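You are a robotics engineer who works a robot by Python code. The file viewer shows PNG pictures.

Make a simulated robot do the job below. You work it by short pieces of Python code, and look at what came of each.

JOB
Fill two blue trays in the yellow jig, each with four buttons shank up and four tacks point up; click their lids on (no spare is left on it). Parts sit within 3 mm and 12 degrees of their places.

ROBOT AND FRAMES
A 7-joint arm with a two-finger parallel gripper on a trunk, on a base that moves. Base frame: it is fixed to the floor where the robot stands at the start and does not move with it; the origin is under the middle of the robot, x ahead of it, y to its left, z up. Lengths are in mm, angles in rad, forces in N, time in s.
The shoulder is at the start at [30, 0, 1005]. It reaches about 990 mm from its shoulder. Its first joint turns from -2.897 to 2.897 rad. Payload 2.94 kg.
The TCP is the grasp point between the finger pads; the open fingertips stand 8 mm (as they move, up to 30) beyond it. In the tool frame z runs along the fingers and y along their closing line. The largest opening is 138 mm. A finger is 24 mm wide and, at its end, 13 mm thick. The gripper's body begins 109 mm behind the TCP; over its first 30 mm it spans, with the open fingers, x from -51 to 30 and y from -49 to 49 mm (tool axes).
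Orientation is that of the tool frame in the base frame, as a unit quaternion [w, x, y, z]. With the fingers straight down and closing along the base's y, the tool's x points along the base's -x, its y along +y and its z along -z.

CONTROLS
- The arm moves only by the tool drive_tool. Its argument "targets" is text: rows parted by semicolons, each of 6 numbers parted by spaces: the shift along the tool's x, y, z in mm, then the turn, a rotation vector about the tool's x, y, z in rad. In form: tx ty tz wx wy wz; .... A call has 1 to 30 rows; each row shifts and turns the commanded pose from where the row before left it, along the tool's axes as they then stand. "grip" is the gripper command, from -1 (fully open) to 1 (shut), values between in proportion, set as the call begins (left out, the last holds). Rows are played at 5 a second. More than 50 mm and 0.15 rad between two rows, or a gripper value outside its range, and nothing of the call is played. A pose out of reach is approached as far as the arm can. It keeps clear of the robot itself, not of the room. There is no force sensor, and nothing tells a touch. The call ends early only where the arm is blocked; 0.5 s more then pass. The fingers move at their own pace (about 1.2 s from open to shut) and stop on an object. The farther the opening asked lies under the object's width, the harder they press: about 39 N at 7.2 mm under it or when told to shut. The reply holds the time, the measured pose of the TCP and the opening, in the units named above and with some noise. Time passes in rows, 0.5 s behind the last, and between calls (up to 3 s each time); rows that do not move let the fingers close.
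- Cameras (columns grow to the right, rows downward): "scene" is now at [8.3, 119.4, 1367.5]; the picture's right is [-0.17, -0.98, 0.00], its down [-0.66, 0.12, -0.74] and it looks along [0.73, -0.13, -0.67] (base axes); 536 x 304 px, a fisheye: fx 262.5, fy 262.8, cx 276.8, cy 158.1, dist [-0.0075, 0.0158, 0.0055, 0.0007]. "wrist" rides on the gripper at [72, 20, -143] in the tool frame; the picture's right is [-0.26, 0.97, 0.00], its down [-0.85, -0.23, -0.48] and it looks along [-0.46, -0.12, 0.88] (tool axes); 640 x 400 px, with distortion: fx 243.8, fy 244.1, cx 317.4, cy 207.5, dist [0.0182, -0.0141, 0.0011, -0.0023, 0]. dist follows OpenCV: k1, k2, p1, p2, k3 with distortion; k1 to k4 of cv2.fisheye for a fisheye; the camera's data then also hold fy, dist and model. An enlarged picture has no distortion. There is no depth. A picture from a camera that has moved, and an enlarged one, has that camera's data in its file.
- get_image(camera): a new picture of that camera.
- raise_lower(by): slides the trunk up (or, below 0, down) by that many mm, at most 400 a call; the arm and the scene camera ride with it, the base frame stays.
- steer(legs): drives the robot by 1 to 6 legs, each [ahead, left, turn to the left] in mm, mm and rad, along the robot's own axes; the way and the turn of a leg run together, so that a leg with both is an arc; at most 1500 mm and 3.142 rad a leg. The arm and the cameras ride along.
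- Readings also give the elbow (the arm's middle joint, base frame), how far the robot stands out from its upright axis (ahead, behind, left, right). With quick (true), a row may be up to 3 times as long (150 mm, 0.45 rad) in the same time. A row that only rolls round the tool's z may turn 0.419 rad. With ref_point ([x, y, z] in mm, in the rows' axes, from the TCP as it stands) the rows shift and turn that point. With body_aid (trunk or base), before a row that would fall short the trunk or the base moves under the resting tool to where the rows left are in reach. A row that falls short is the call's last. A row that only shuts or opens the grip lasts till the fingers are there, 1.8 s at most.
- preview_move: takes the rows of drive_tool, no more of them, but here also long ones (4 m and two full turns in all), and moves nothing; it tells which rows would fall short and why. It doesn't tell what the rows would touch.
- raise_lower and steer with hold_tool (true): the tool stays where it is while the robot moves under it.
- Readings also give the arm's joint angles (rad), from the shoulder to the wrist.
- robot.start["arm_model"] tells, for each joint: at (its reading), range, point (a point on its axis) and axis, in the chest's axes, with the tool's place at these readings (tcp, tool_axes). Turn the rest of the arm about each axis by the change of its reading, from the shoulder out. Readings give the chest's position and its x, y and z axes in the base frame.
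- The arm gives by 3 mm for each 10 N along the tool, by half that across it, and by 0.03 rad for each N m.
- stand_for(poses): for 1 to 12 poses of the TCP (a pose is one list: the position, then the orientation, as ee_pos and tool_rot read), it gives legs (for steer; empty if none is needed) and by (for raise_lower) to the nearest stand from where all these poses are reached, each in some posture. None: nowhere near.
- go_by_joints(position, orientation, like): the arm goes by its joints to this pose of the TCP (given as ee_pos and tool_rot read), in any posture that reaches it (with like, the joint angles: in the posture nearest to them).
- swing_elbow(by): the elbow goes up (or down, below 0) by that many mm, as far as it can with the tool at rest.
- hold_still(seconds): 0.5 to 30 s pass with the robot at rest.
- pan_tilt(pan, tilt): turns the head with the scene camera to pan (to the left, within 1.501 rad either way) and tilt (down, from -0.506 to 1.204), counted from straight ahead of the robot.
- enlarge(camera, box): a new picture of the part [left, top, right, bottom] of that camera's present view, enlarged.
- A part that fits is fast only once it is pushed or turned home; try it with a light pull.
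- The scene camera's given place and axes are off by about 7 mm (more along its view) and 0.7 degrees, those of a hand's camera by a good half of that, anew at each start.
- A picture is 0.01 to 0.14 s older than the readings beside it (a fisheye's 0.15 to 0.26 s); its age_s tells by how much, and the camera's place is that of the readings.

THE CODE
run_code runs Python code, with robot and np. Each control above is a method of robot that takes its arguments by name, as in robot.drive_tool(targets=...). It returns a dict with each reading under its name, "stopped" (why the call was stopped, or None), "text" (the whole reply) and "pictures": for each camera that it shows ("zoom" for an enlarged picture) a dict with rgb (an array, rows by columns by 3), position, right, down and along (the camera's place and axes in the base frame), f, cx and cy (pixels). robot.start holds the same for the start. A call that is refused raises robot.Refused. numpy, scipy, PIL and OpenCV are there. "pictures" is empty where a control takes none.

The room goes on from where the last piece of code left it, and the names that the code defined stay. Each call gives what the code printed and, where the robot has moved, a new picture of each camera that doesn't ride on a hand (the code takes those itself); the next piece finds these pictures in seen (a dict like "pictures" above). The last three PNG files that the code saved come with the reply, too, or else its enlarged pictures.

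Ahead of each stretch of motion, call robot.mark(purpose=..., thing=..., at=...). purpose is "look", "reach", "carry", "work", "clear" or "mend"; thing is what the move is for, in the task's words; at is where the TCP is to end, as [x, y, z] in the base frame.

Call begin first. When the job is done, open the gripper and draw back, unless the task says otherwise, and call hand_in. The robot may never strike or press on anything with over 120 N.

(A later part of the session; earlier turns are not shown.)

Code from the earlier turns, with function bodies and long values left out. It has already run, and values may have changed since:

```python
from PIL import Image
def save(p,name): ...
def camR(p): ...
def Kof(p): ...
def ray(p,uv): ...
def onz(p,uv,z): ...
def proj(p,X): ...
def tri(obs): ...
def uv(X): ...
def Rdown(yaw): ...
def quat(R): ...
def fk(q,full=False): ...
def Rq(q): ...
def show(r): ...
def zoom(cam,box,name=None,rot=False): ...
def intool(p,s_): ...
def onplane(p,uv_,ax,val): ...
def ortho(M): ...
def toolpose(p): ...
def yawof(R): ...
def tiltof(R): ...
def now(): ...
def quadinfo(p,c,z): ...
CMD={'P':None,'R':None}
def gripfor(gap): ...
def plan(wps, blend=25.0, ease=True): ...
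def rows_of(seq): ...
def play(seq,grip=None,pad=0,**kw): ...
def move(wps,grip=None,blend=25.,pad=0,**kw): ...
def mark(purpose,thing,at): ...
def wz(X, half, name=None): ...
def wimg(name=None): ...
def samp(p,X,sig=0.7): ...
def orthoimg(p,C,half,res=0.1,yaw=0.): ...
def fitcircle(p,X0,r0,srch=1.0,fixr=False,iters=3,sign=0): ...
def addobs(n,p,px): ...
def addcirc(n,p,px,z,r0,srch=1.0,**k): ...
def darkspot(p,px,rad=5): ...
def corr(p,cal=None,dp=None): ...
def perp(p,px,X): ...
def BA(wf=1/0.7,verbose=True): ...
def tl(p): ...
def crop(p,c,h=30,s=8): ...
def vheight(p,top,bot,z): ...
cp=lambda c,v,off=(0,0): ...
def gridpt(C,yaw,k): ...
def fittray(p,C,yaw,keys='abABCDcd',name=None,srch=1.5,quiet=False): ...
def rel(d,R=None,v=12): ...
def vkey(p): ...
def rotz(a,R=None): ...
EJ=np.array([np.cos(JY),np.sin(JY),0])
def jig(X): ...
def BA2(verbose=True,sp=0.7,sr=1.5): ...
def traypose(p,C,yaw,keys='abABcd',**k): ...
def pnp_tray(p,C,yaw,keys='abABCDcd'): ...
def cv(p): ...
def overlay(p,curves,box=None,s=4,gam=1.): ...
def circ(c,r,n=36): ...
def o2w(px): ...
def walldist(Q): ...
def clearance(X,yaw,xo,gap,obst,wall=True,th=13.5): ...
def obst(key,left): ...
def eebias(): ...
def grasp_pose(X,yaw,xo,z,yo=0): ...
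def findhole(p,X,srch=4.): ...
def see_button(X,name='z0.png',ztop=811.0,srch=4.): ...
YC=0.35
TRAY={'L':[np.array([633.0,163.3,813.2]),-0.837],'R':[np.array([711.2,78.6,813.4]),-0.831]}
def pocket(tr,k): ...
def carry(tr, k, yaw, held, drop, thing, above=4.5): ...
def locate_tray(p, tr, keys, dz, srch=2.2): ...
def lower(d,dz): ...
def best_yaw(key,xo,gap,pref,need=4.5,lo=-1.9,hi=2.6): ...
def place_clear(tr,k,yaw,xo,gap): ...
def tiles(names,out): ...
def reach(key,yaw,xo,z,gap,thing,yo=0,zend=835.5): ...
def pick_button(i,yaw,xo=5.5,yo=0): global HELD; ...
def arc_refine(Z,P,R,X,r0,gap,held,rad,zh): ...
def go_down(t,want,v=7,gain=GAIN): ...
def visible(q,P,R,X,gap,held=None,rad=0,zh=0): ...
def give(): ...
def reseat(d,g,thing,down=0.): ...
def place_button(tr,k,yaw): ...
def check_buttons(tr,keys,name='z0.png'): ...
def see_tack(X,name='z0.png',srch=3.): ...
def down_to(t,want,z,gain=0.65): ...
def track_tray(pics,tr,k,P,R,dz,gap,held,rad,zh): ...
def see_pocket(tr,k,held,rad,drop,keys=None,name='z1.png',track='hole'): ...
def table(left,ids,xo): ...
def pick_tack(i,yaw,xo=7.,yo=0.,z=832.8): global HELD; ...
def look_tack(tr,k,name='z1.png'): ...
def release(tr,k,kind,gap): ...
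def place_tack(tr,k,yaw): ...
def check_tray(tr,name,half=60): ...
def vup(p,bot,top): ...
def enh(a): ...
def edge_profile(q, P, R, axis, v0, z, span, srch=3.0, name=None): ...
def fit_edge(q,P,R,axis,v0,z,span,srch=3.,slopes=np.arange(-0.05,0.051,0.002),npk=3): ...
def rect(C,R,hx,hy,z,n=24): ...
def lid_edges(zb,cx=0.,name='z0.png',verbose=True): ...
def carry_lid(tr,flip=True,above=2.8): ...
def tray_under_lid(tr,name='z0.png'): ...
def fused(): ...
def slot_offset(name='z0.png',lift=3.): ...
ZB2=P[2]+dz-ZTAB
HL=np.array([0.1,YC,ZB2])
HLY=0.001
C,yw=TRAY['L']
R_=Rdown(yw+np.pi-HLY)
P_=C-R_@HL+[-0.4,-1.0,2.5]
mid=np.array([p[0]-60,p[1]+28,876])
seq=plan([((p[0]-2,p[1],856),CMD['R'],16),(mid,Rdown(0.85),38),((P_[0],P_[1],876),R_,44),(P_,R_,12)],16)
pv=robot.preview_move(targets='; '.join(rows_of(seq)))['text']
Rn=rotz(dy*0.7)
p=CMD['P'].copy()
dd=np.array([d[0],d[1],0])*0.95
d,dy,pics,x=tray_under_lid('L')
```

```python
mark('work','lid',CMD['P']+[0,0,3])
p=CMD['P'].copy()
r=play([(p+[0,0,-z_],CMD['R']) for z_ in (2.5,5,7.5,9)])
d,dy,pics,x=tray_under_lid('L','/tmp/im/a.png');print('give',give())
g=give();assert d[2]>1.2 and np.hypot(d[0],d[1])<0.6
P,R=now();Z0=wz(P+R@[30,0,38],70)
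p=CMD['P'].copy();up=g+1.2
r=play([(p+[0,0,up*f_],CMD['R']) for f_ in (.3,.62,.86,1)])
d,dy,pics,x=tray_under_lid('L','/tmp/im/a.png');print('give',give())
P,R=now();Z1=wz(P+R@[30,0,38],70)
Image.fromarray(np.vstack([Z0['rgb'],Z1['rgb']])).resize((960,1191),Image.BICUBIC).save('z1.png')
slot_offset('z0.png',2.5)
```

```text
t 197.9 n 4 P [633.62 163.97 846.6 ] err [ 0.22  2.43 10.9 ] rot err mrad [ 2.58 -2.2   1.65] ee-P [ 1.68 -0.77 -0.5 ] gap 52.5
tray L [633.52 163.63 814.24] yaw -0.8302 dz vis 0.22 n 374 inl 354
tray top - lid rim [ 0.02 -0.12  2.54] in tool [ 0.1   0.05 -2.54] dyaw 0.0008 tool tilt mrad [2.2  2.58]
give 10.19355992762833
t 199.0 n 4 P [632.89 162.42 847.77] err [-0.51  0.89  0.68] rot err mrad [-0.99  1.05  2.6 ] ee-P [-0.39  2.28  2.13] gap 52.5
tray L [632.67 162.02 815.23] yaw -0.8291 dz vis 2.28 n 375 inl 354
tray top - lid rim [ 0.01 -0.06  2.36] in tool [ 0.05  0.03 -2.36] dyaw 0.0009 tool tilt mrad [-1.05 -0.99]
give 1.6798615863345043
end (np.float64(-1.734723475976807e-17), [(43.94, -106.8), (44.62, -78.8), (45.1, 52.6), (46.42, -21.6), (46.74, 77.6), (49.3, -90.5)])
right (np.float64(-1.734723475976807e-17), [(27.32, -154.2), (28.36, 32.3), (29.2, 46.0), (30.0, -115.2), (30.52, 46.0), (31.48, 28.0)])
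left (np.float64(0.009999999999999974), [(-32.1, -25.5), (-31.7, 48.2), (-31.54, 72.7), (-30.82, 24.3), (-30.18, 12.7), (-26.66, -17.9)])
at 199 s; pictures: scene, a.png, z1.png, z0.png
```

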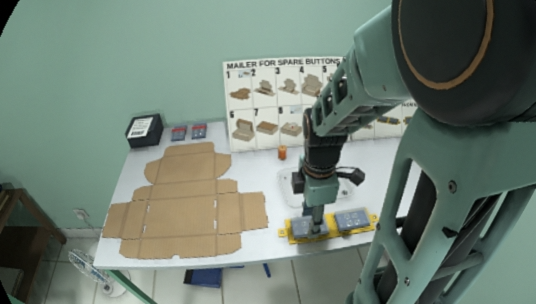

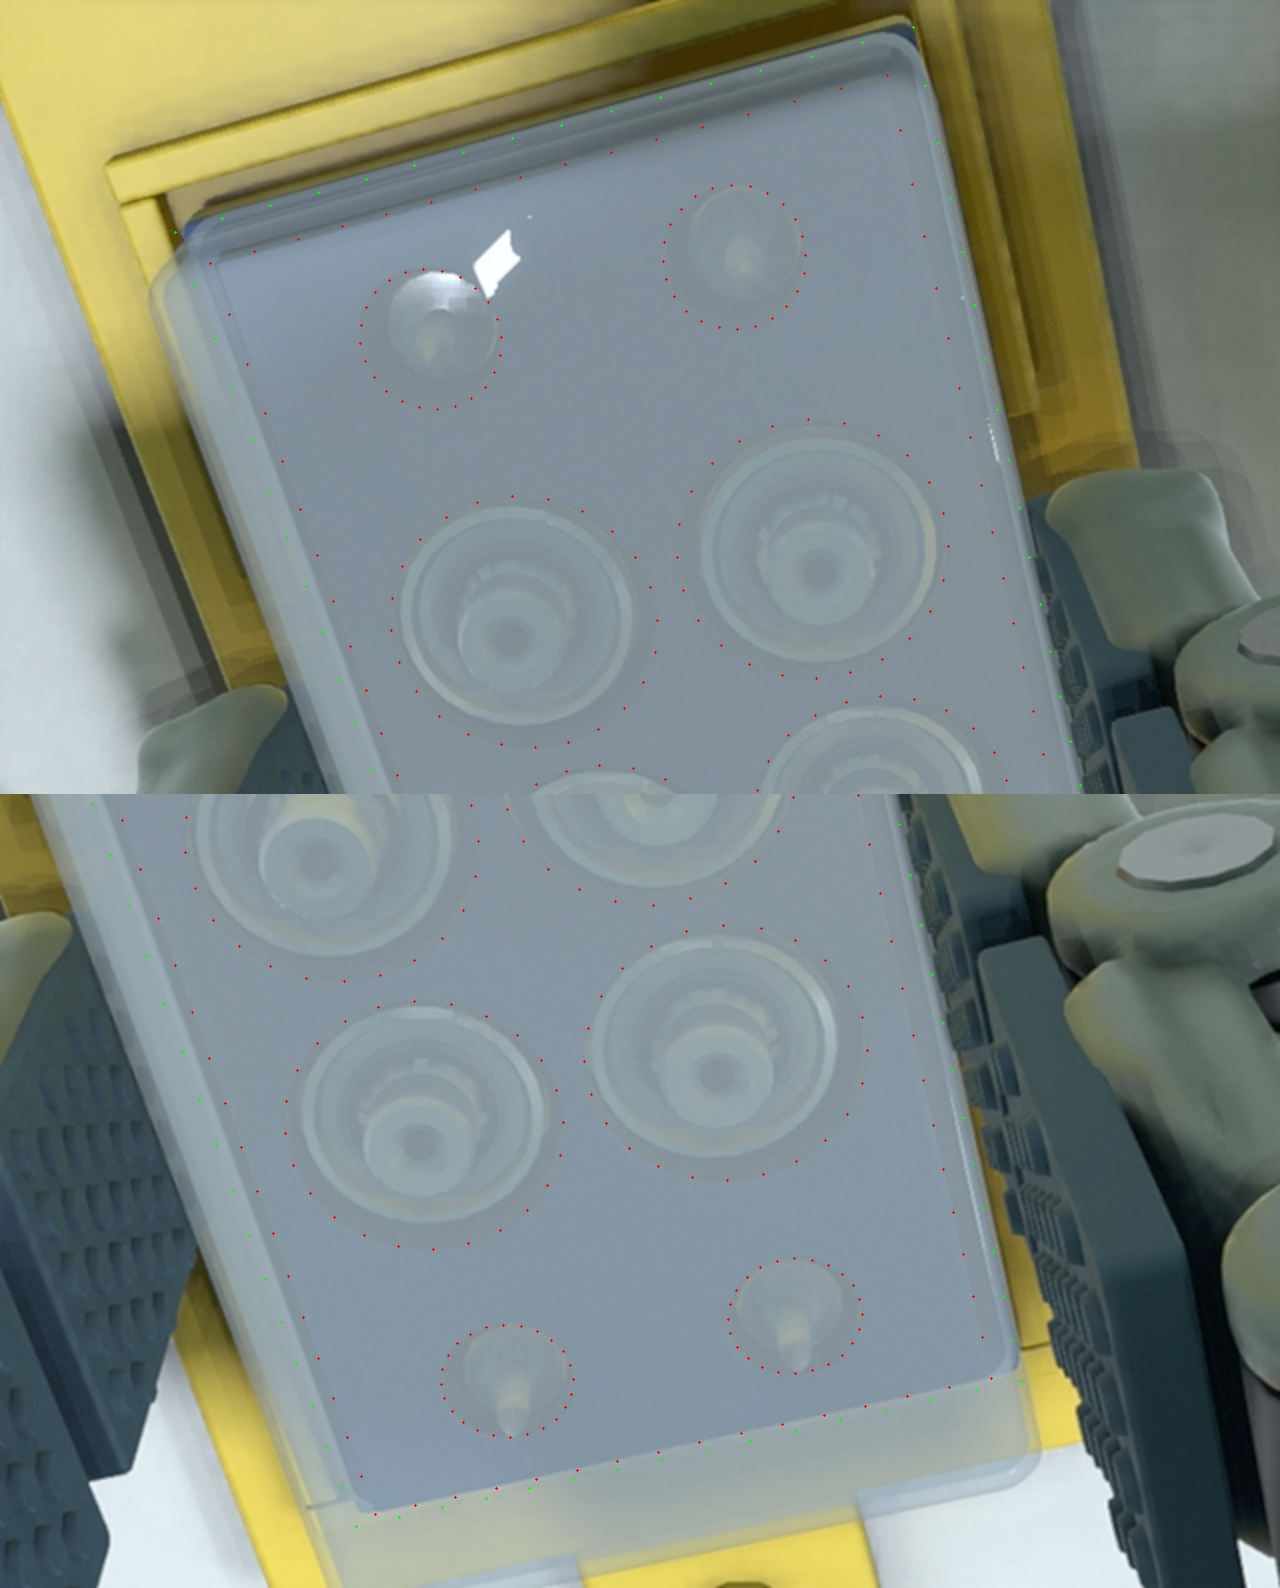

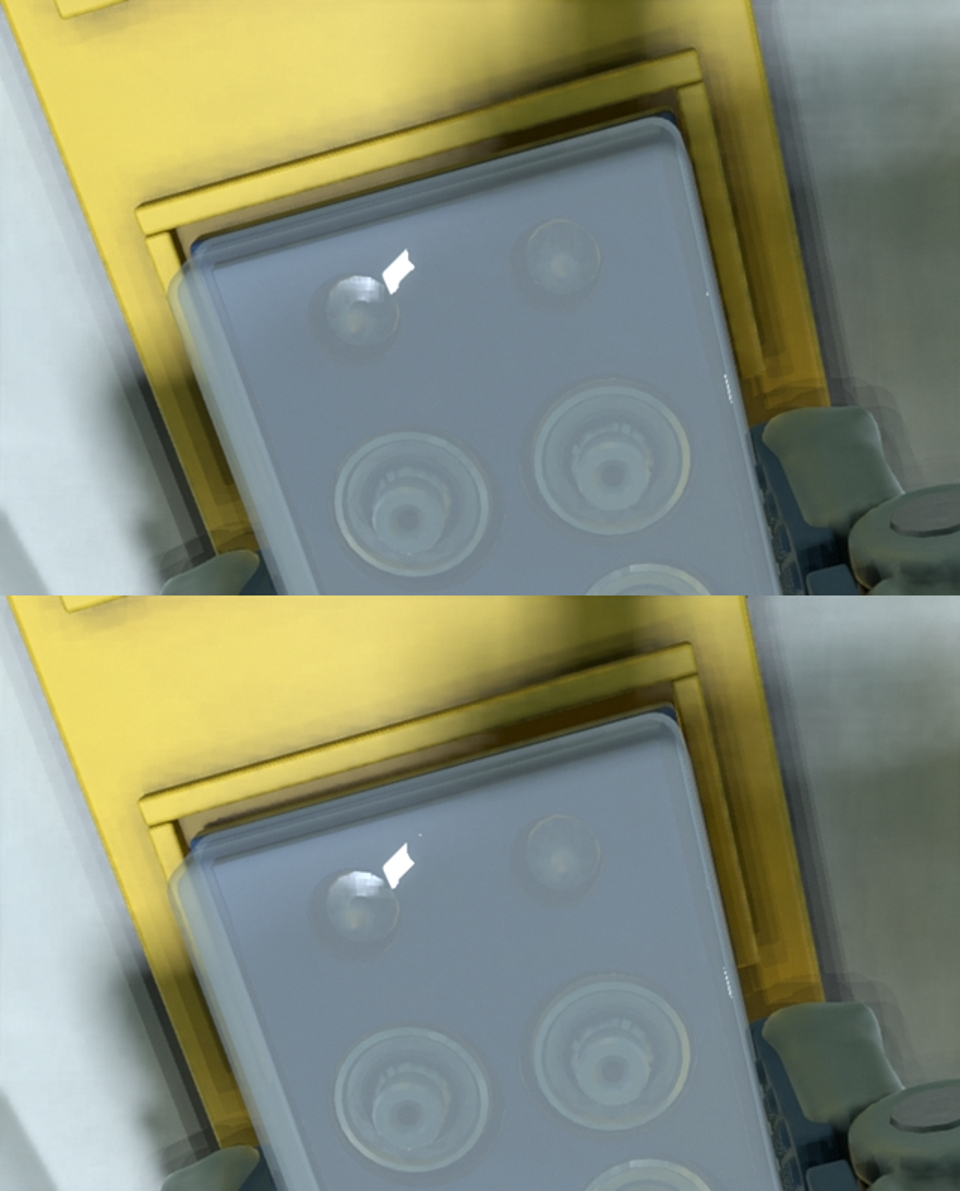

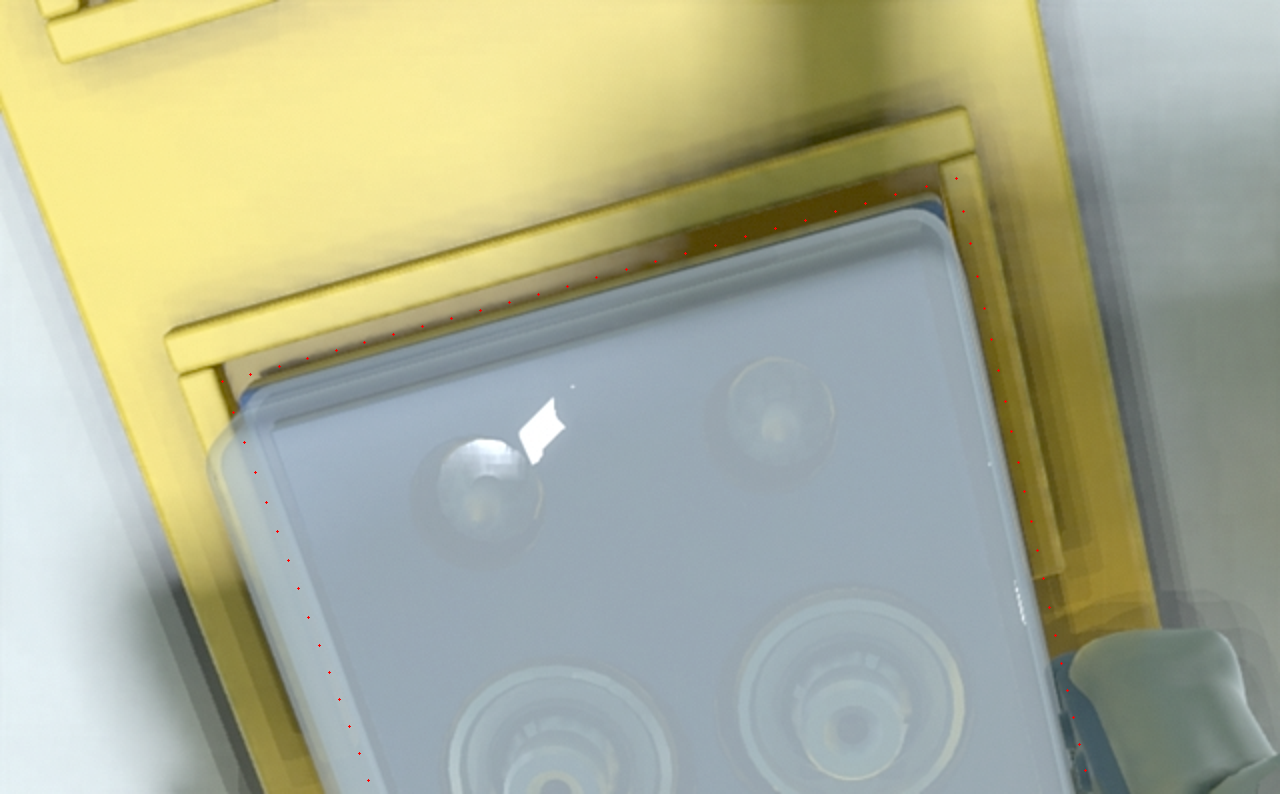

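```python
mark('carry','blue tray with its lid',CMD['P']+[0,0,-2.5])
p=CMD['P'].copy();dd=CMD['R']@np.array([1.1,-1.2,0])
r=play([(p+dd*a+[0,0,-z_],CMD['R']) for a,z_ in ((.8,0.2),(1,1.8),(1,3.6))])
d,dy,pics,x=tray_under_lid('L','/tmp/im/a.png');print('give',give())
P,R=now();Z2=wz(P+R@[30,0,38],70)
Image.fromarray(np.vstack([Z0['rgb'],Z2['rgb']])).resize((960,1191),Image.BICUBIC).save('z1.png')
slot_offset('z0.png',0.)
```

```text
t 199.8 n 3 P [636.57 162.9  846.93] err [1.55 1.38 3.43] rot err mrad [ 2.31 -0.85 -0.58] ee-P [-0.97  0.1  -0.03] gap 52.5
tray L [636.45 162.55 814.59] yaw -0.8328 dz vis 0.88 n 372 inl 353
tray top - lid rim [ 0.04 -0.13  2.56] in tool [ 0.12  0.05 -2.56] dyaw 0.0005 tool tilt mrad [0.85 2.31]
give 3.0347093512181056
end (np.float64(-1.734723475976807e-17), [(43.1, -20.3), (44.38, -169.6), (45.14, 103.9), (47.78, -85.1), (48.14, 70.8), (48.82, 25.5)])
right (np.float64(-1.734723475976807e-17), [(26.08, 17.5), (27.32, -201.5), (28.24, 117.6), (28.56, -41.7), (28.8, 63.8), (31.48, -116.6)])
left (np.float64(-0.006000000000000012), [(-31.82, -18.8), (-30.34, 48.8), (-29.58, 9.6), (-29.06, 20.8), (-26.46, -5.9), (-26.02, 4.2)])
at 200 s; pictures: scene, a.png, z1.png, z0.png
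```

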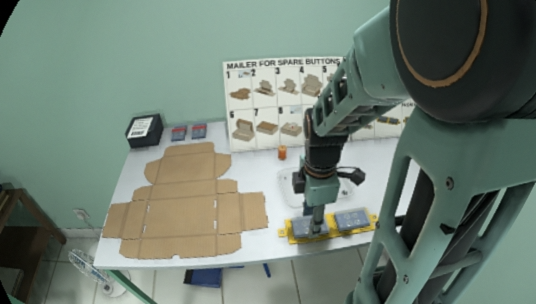

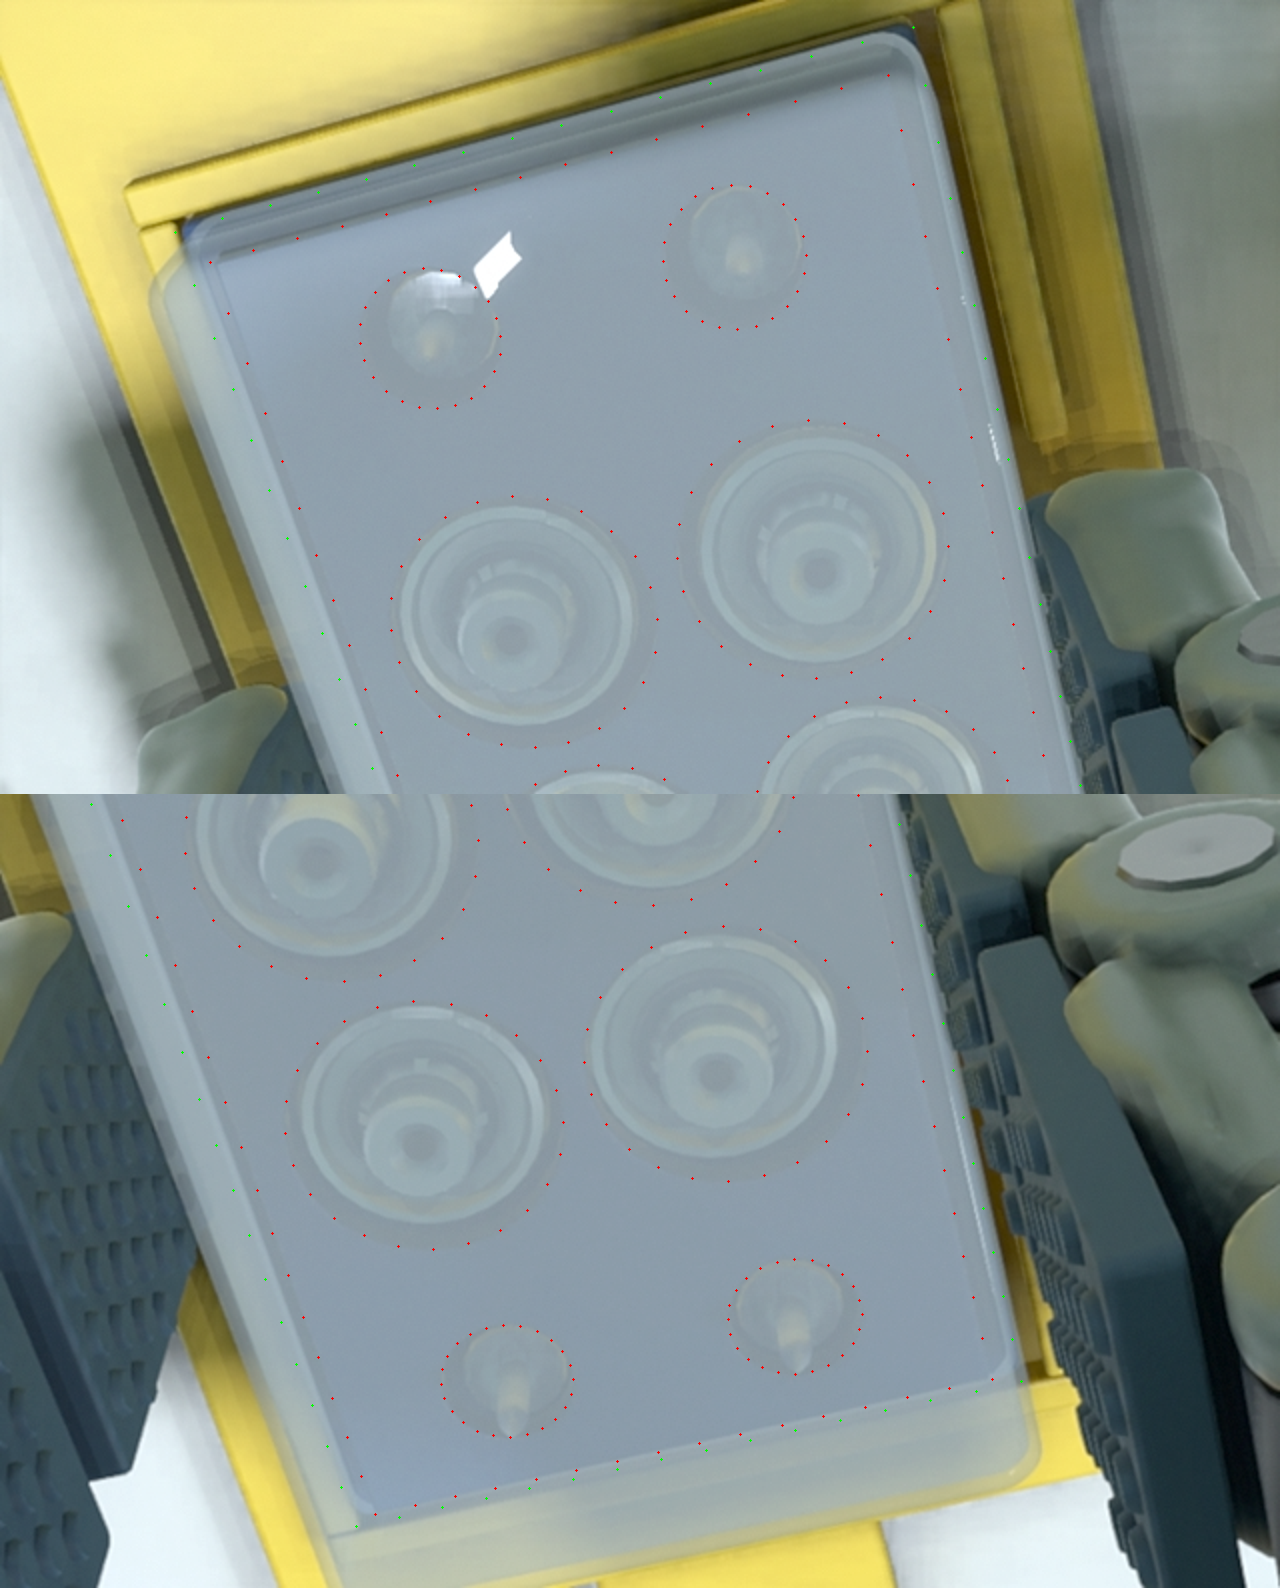

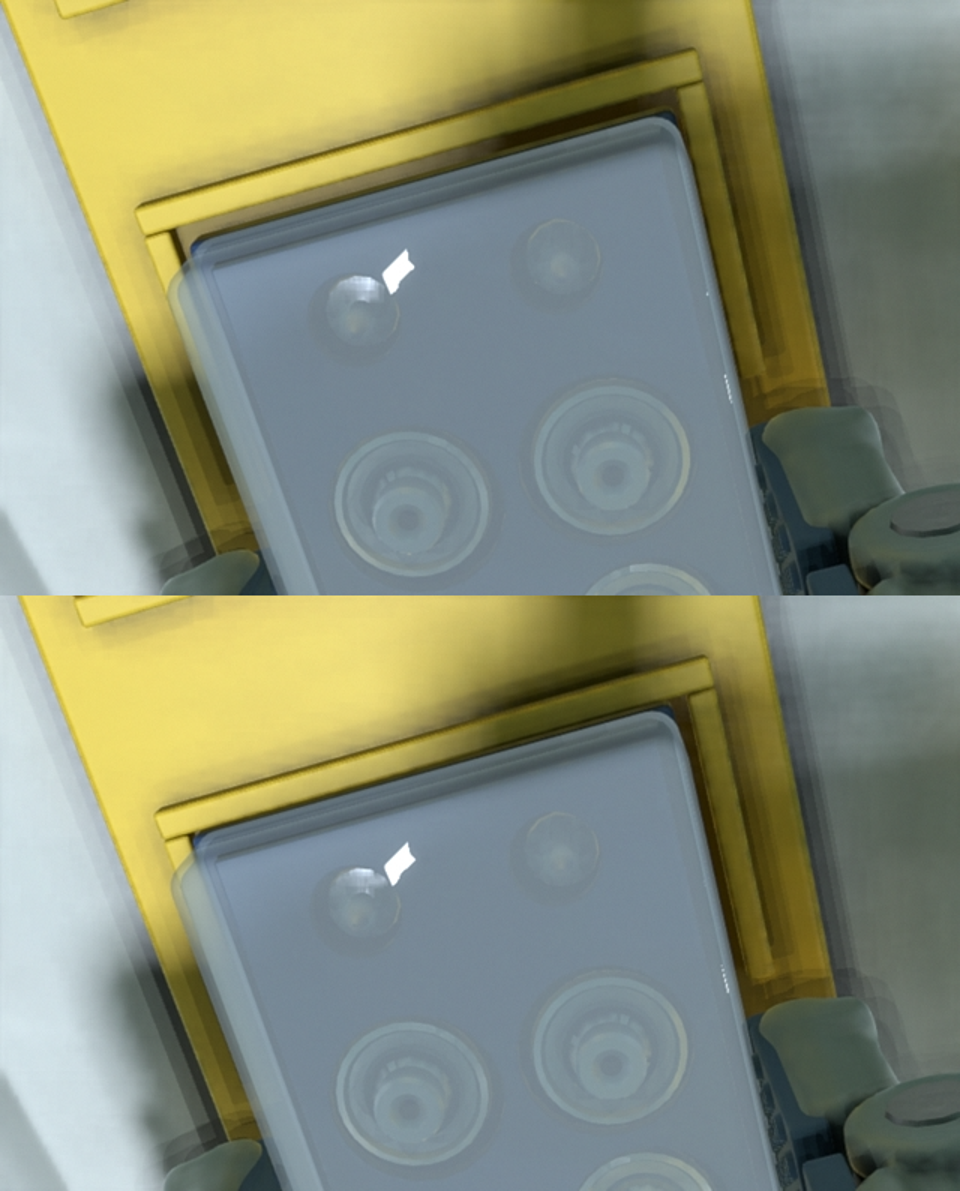

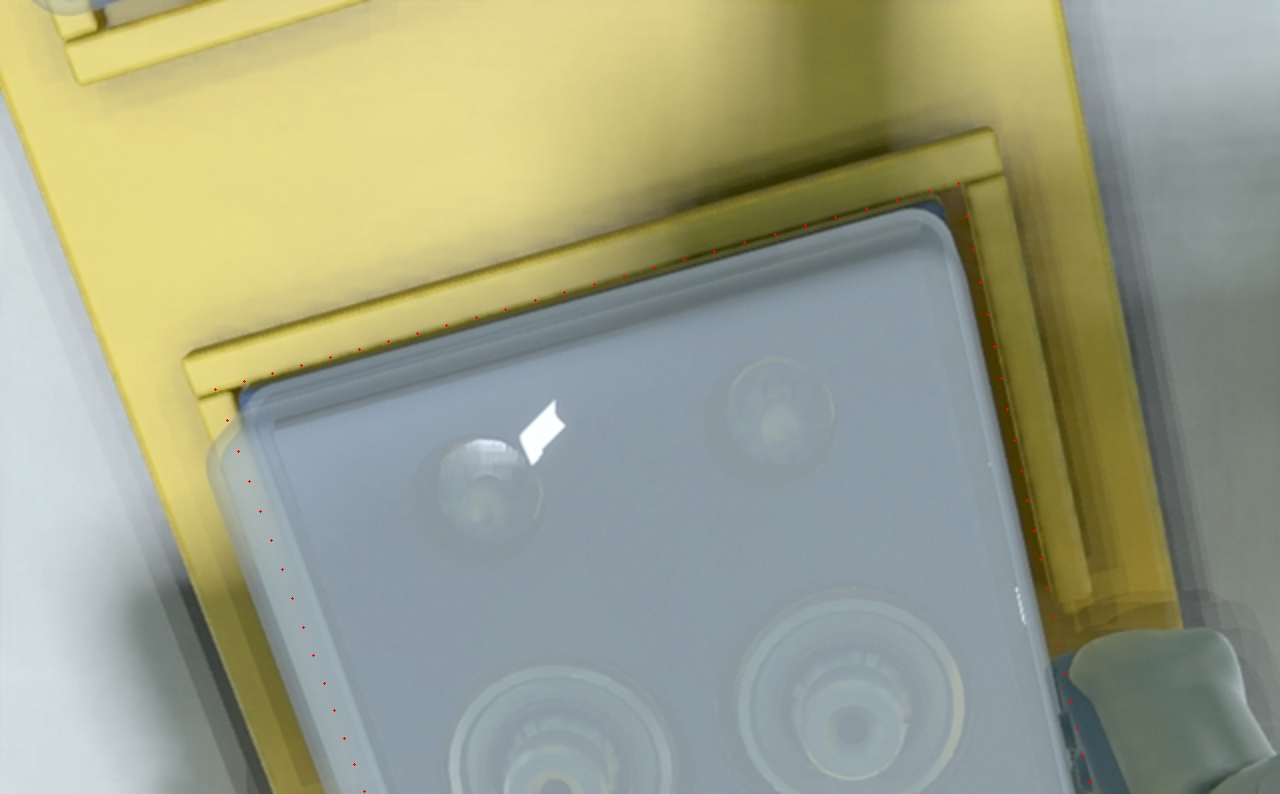

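```python
p=CMD['P'].copy();end=p+50*EJ;end[2]=925
mark('clear','lid',end)
r=play([(p+[0,0,2],CMD['R'])],grip=gripfor(70),pad=1)
r=move([((p[0],p[1],880),CMD['R'],18),(end,CMD['R'],30)],grip=-1.0,blend=18)
Wf=wimg('w.png')
FL=wz(TRAY['L'][0]+[0,0,3],62);FR=wz(TRAY['R'][0]+[0,0,3],84)
for Z,n in ((FL,'z0.png'),(FR,'z1.png')):
    Image.fromarray(Z['rgb']).resize((1280,794),Image.BICUBIC).save(n)
```

```text
t 200.3 n 2 P [635.91 162.26 848.19] err [0.89 0.73 2.7 ] rot err mrad [ 3.06 -0.44  0.91] ee-P [-0.71 -0.46 -0.29] gap 70.3
t 202.0 n 6 P [667.09 125.61 926.62] err [-1.65  1.    1.62] rot err mrad [ 3.77 -1.03  2.47] ee-P [ 0.61  2.59 -0.22] gap 137.7
at 202 s; pictures: scene, w.png, z0.png, z1.png
```

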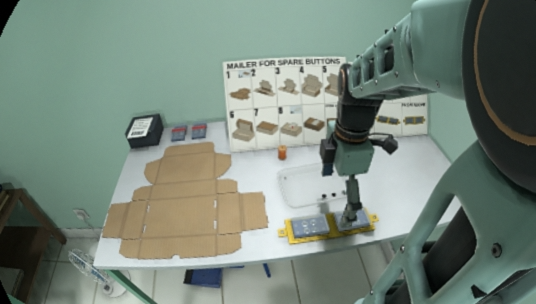

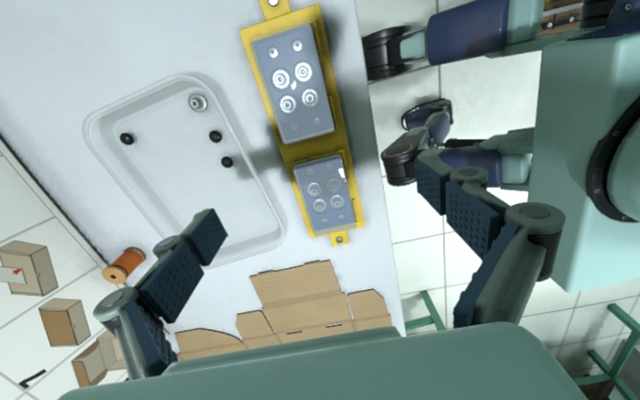

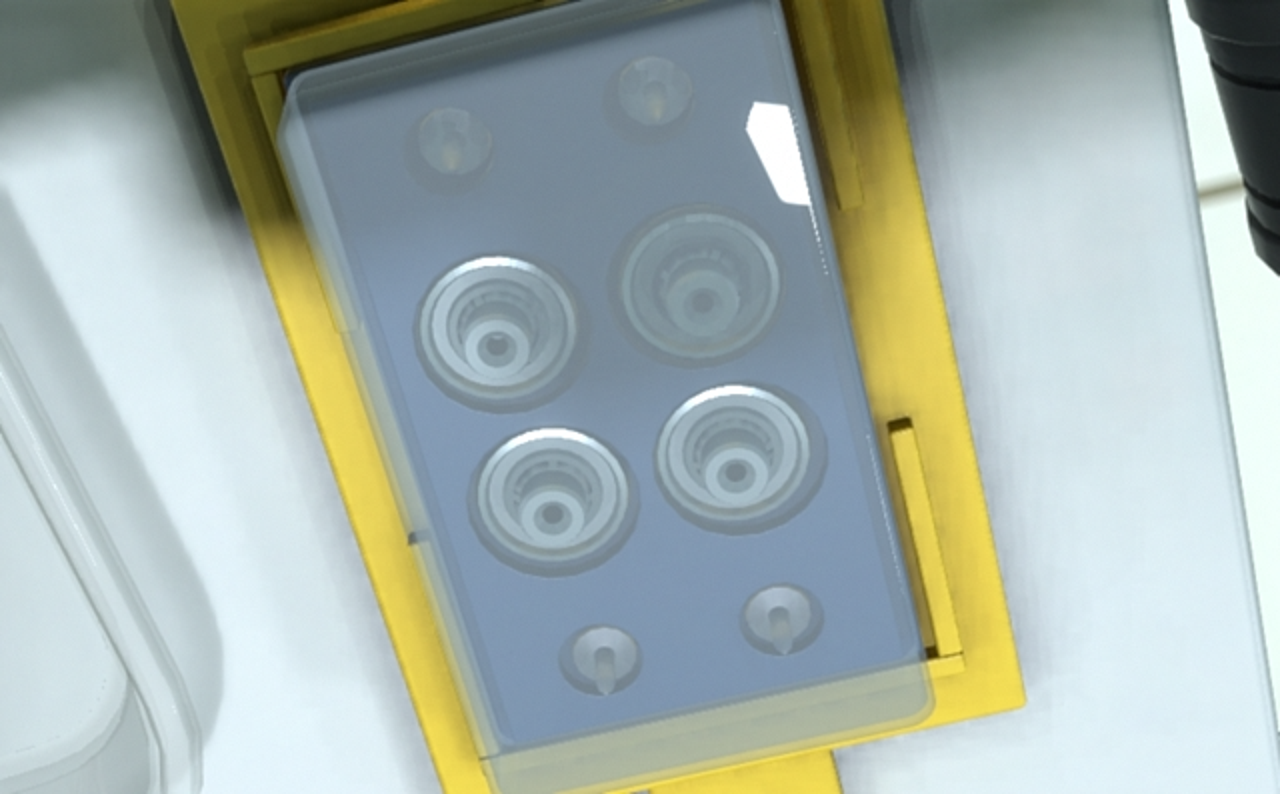

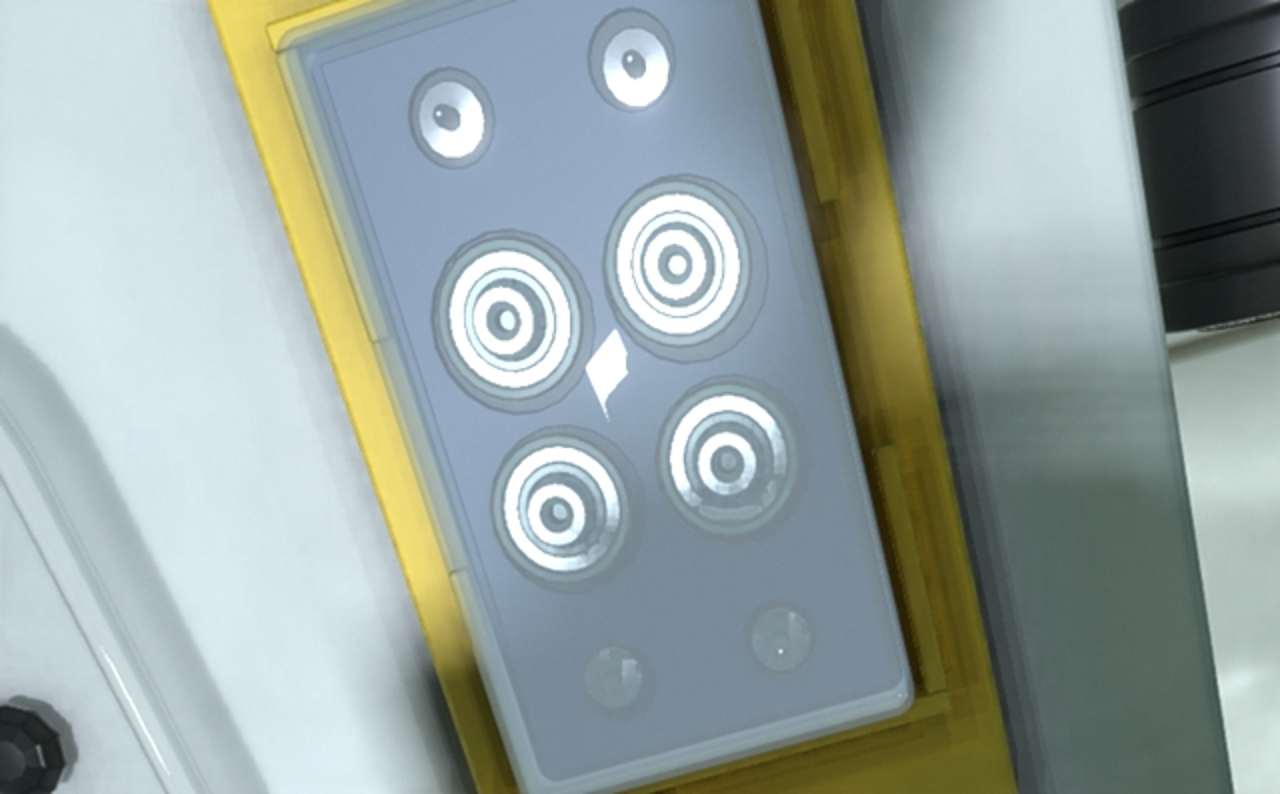

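```python
from PIL import Image
r = robot.get_image(camera="scene")
Image.fromarray(np.asarray(r["pictures"]["scene"]["rgb"]).astype(np.uint8)).resize((1072,608), Image.LANCZOS).save("/tmp/final_scene.png")
r = robot.get_image(camera="wrist")
Image.fromarray(np.asarray(r["pictures"]["wrist"]["rgb"]).astype(np.uint8)).resize((1280,800), Image.LANCZOS).save("/tmp/final_wrist.png")
print(r["text"])
```

```text
taken
at 202 s; pictures: final_scene.png, final_wrist.png
```

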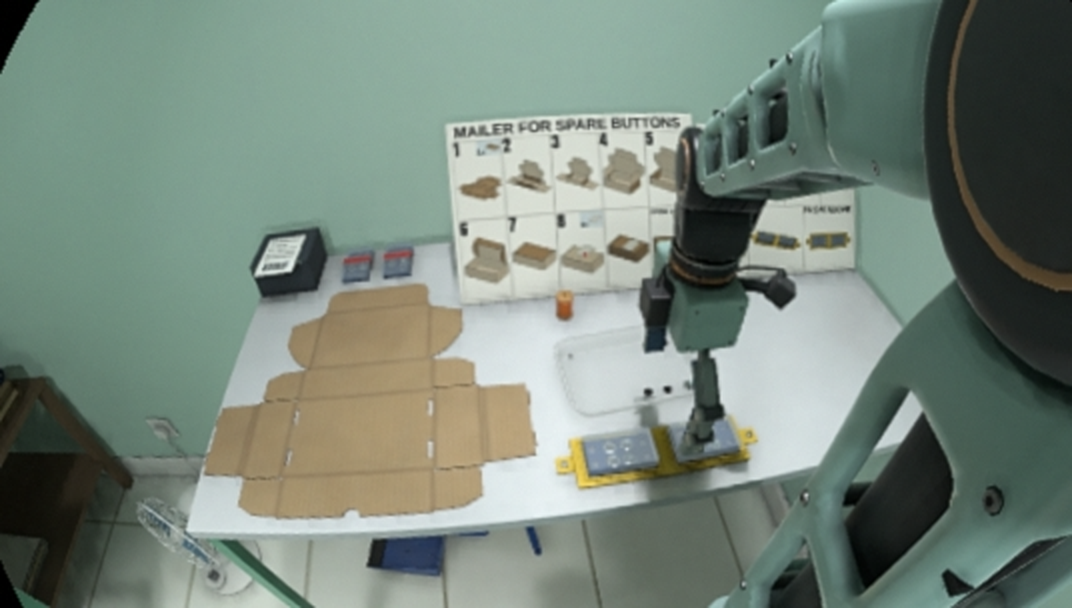

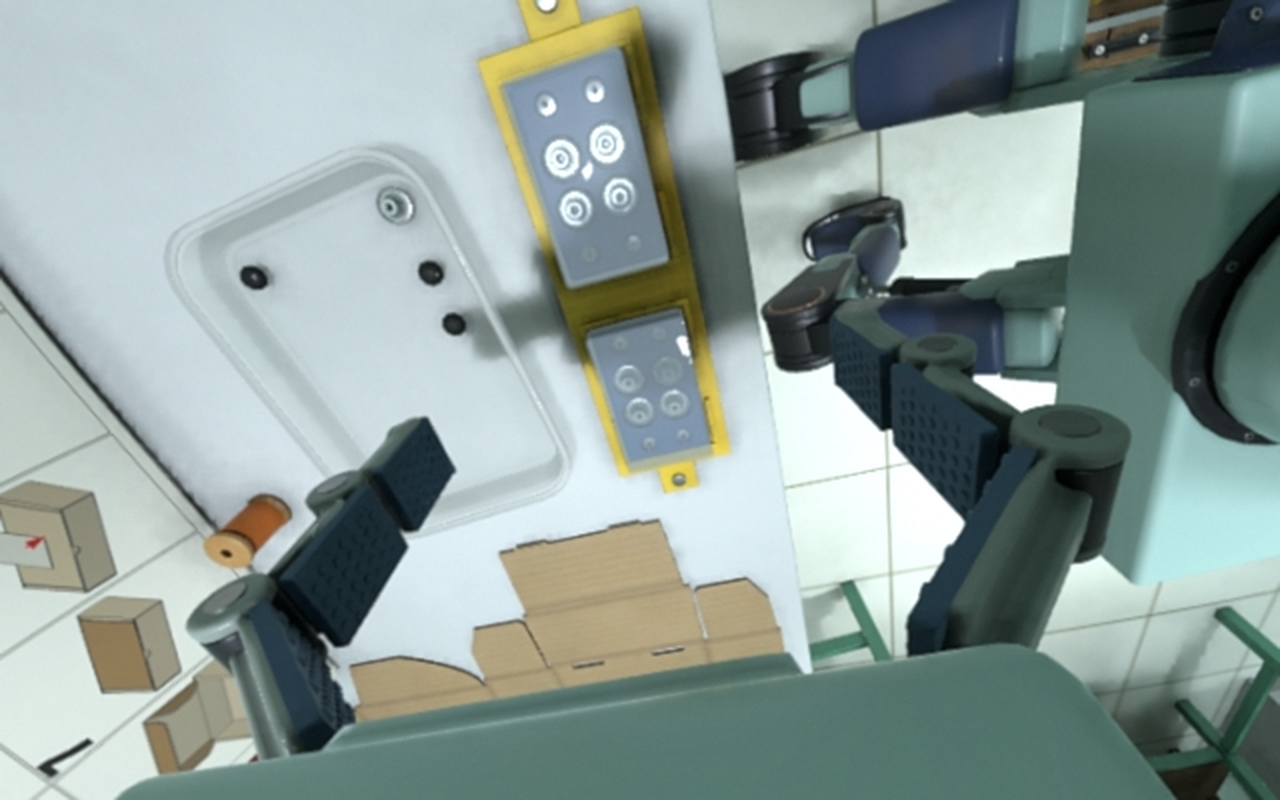

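Request:
hand_in()

```text
Handed in.
```

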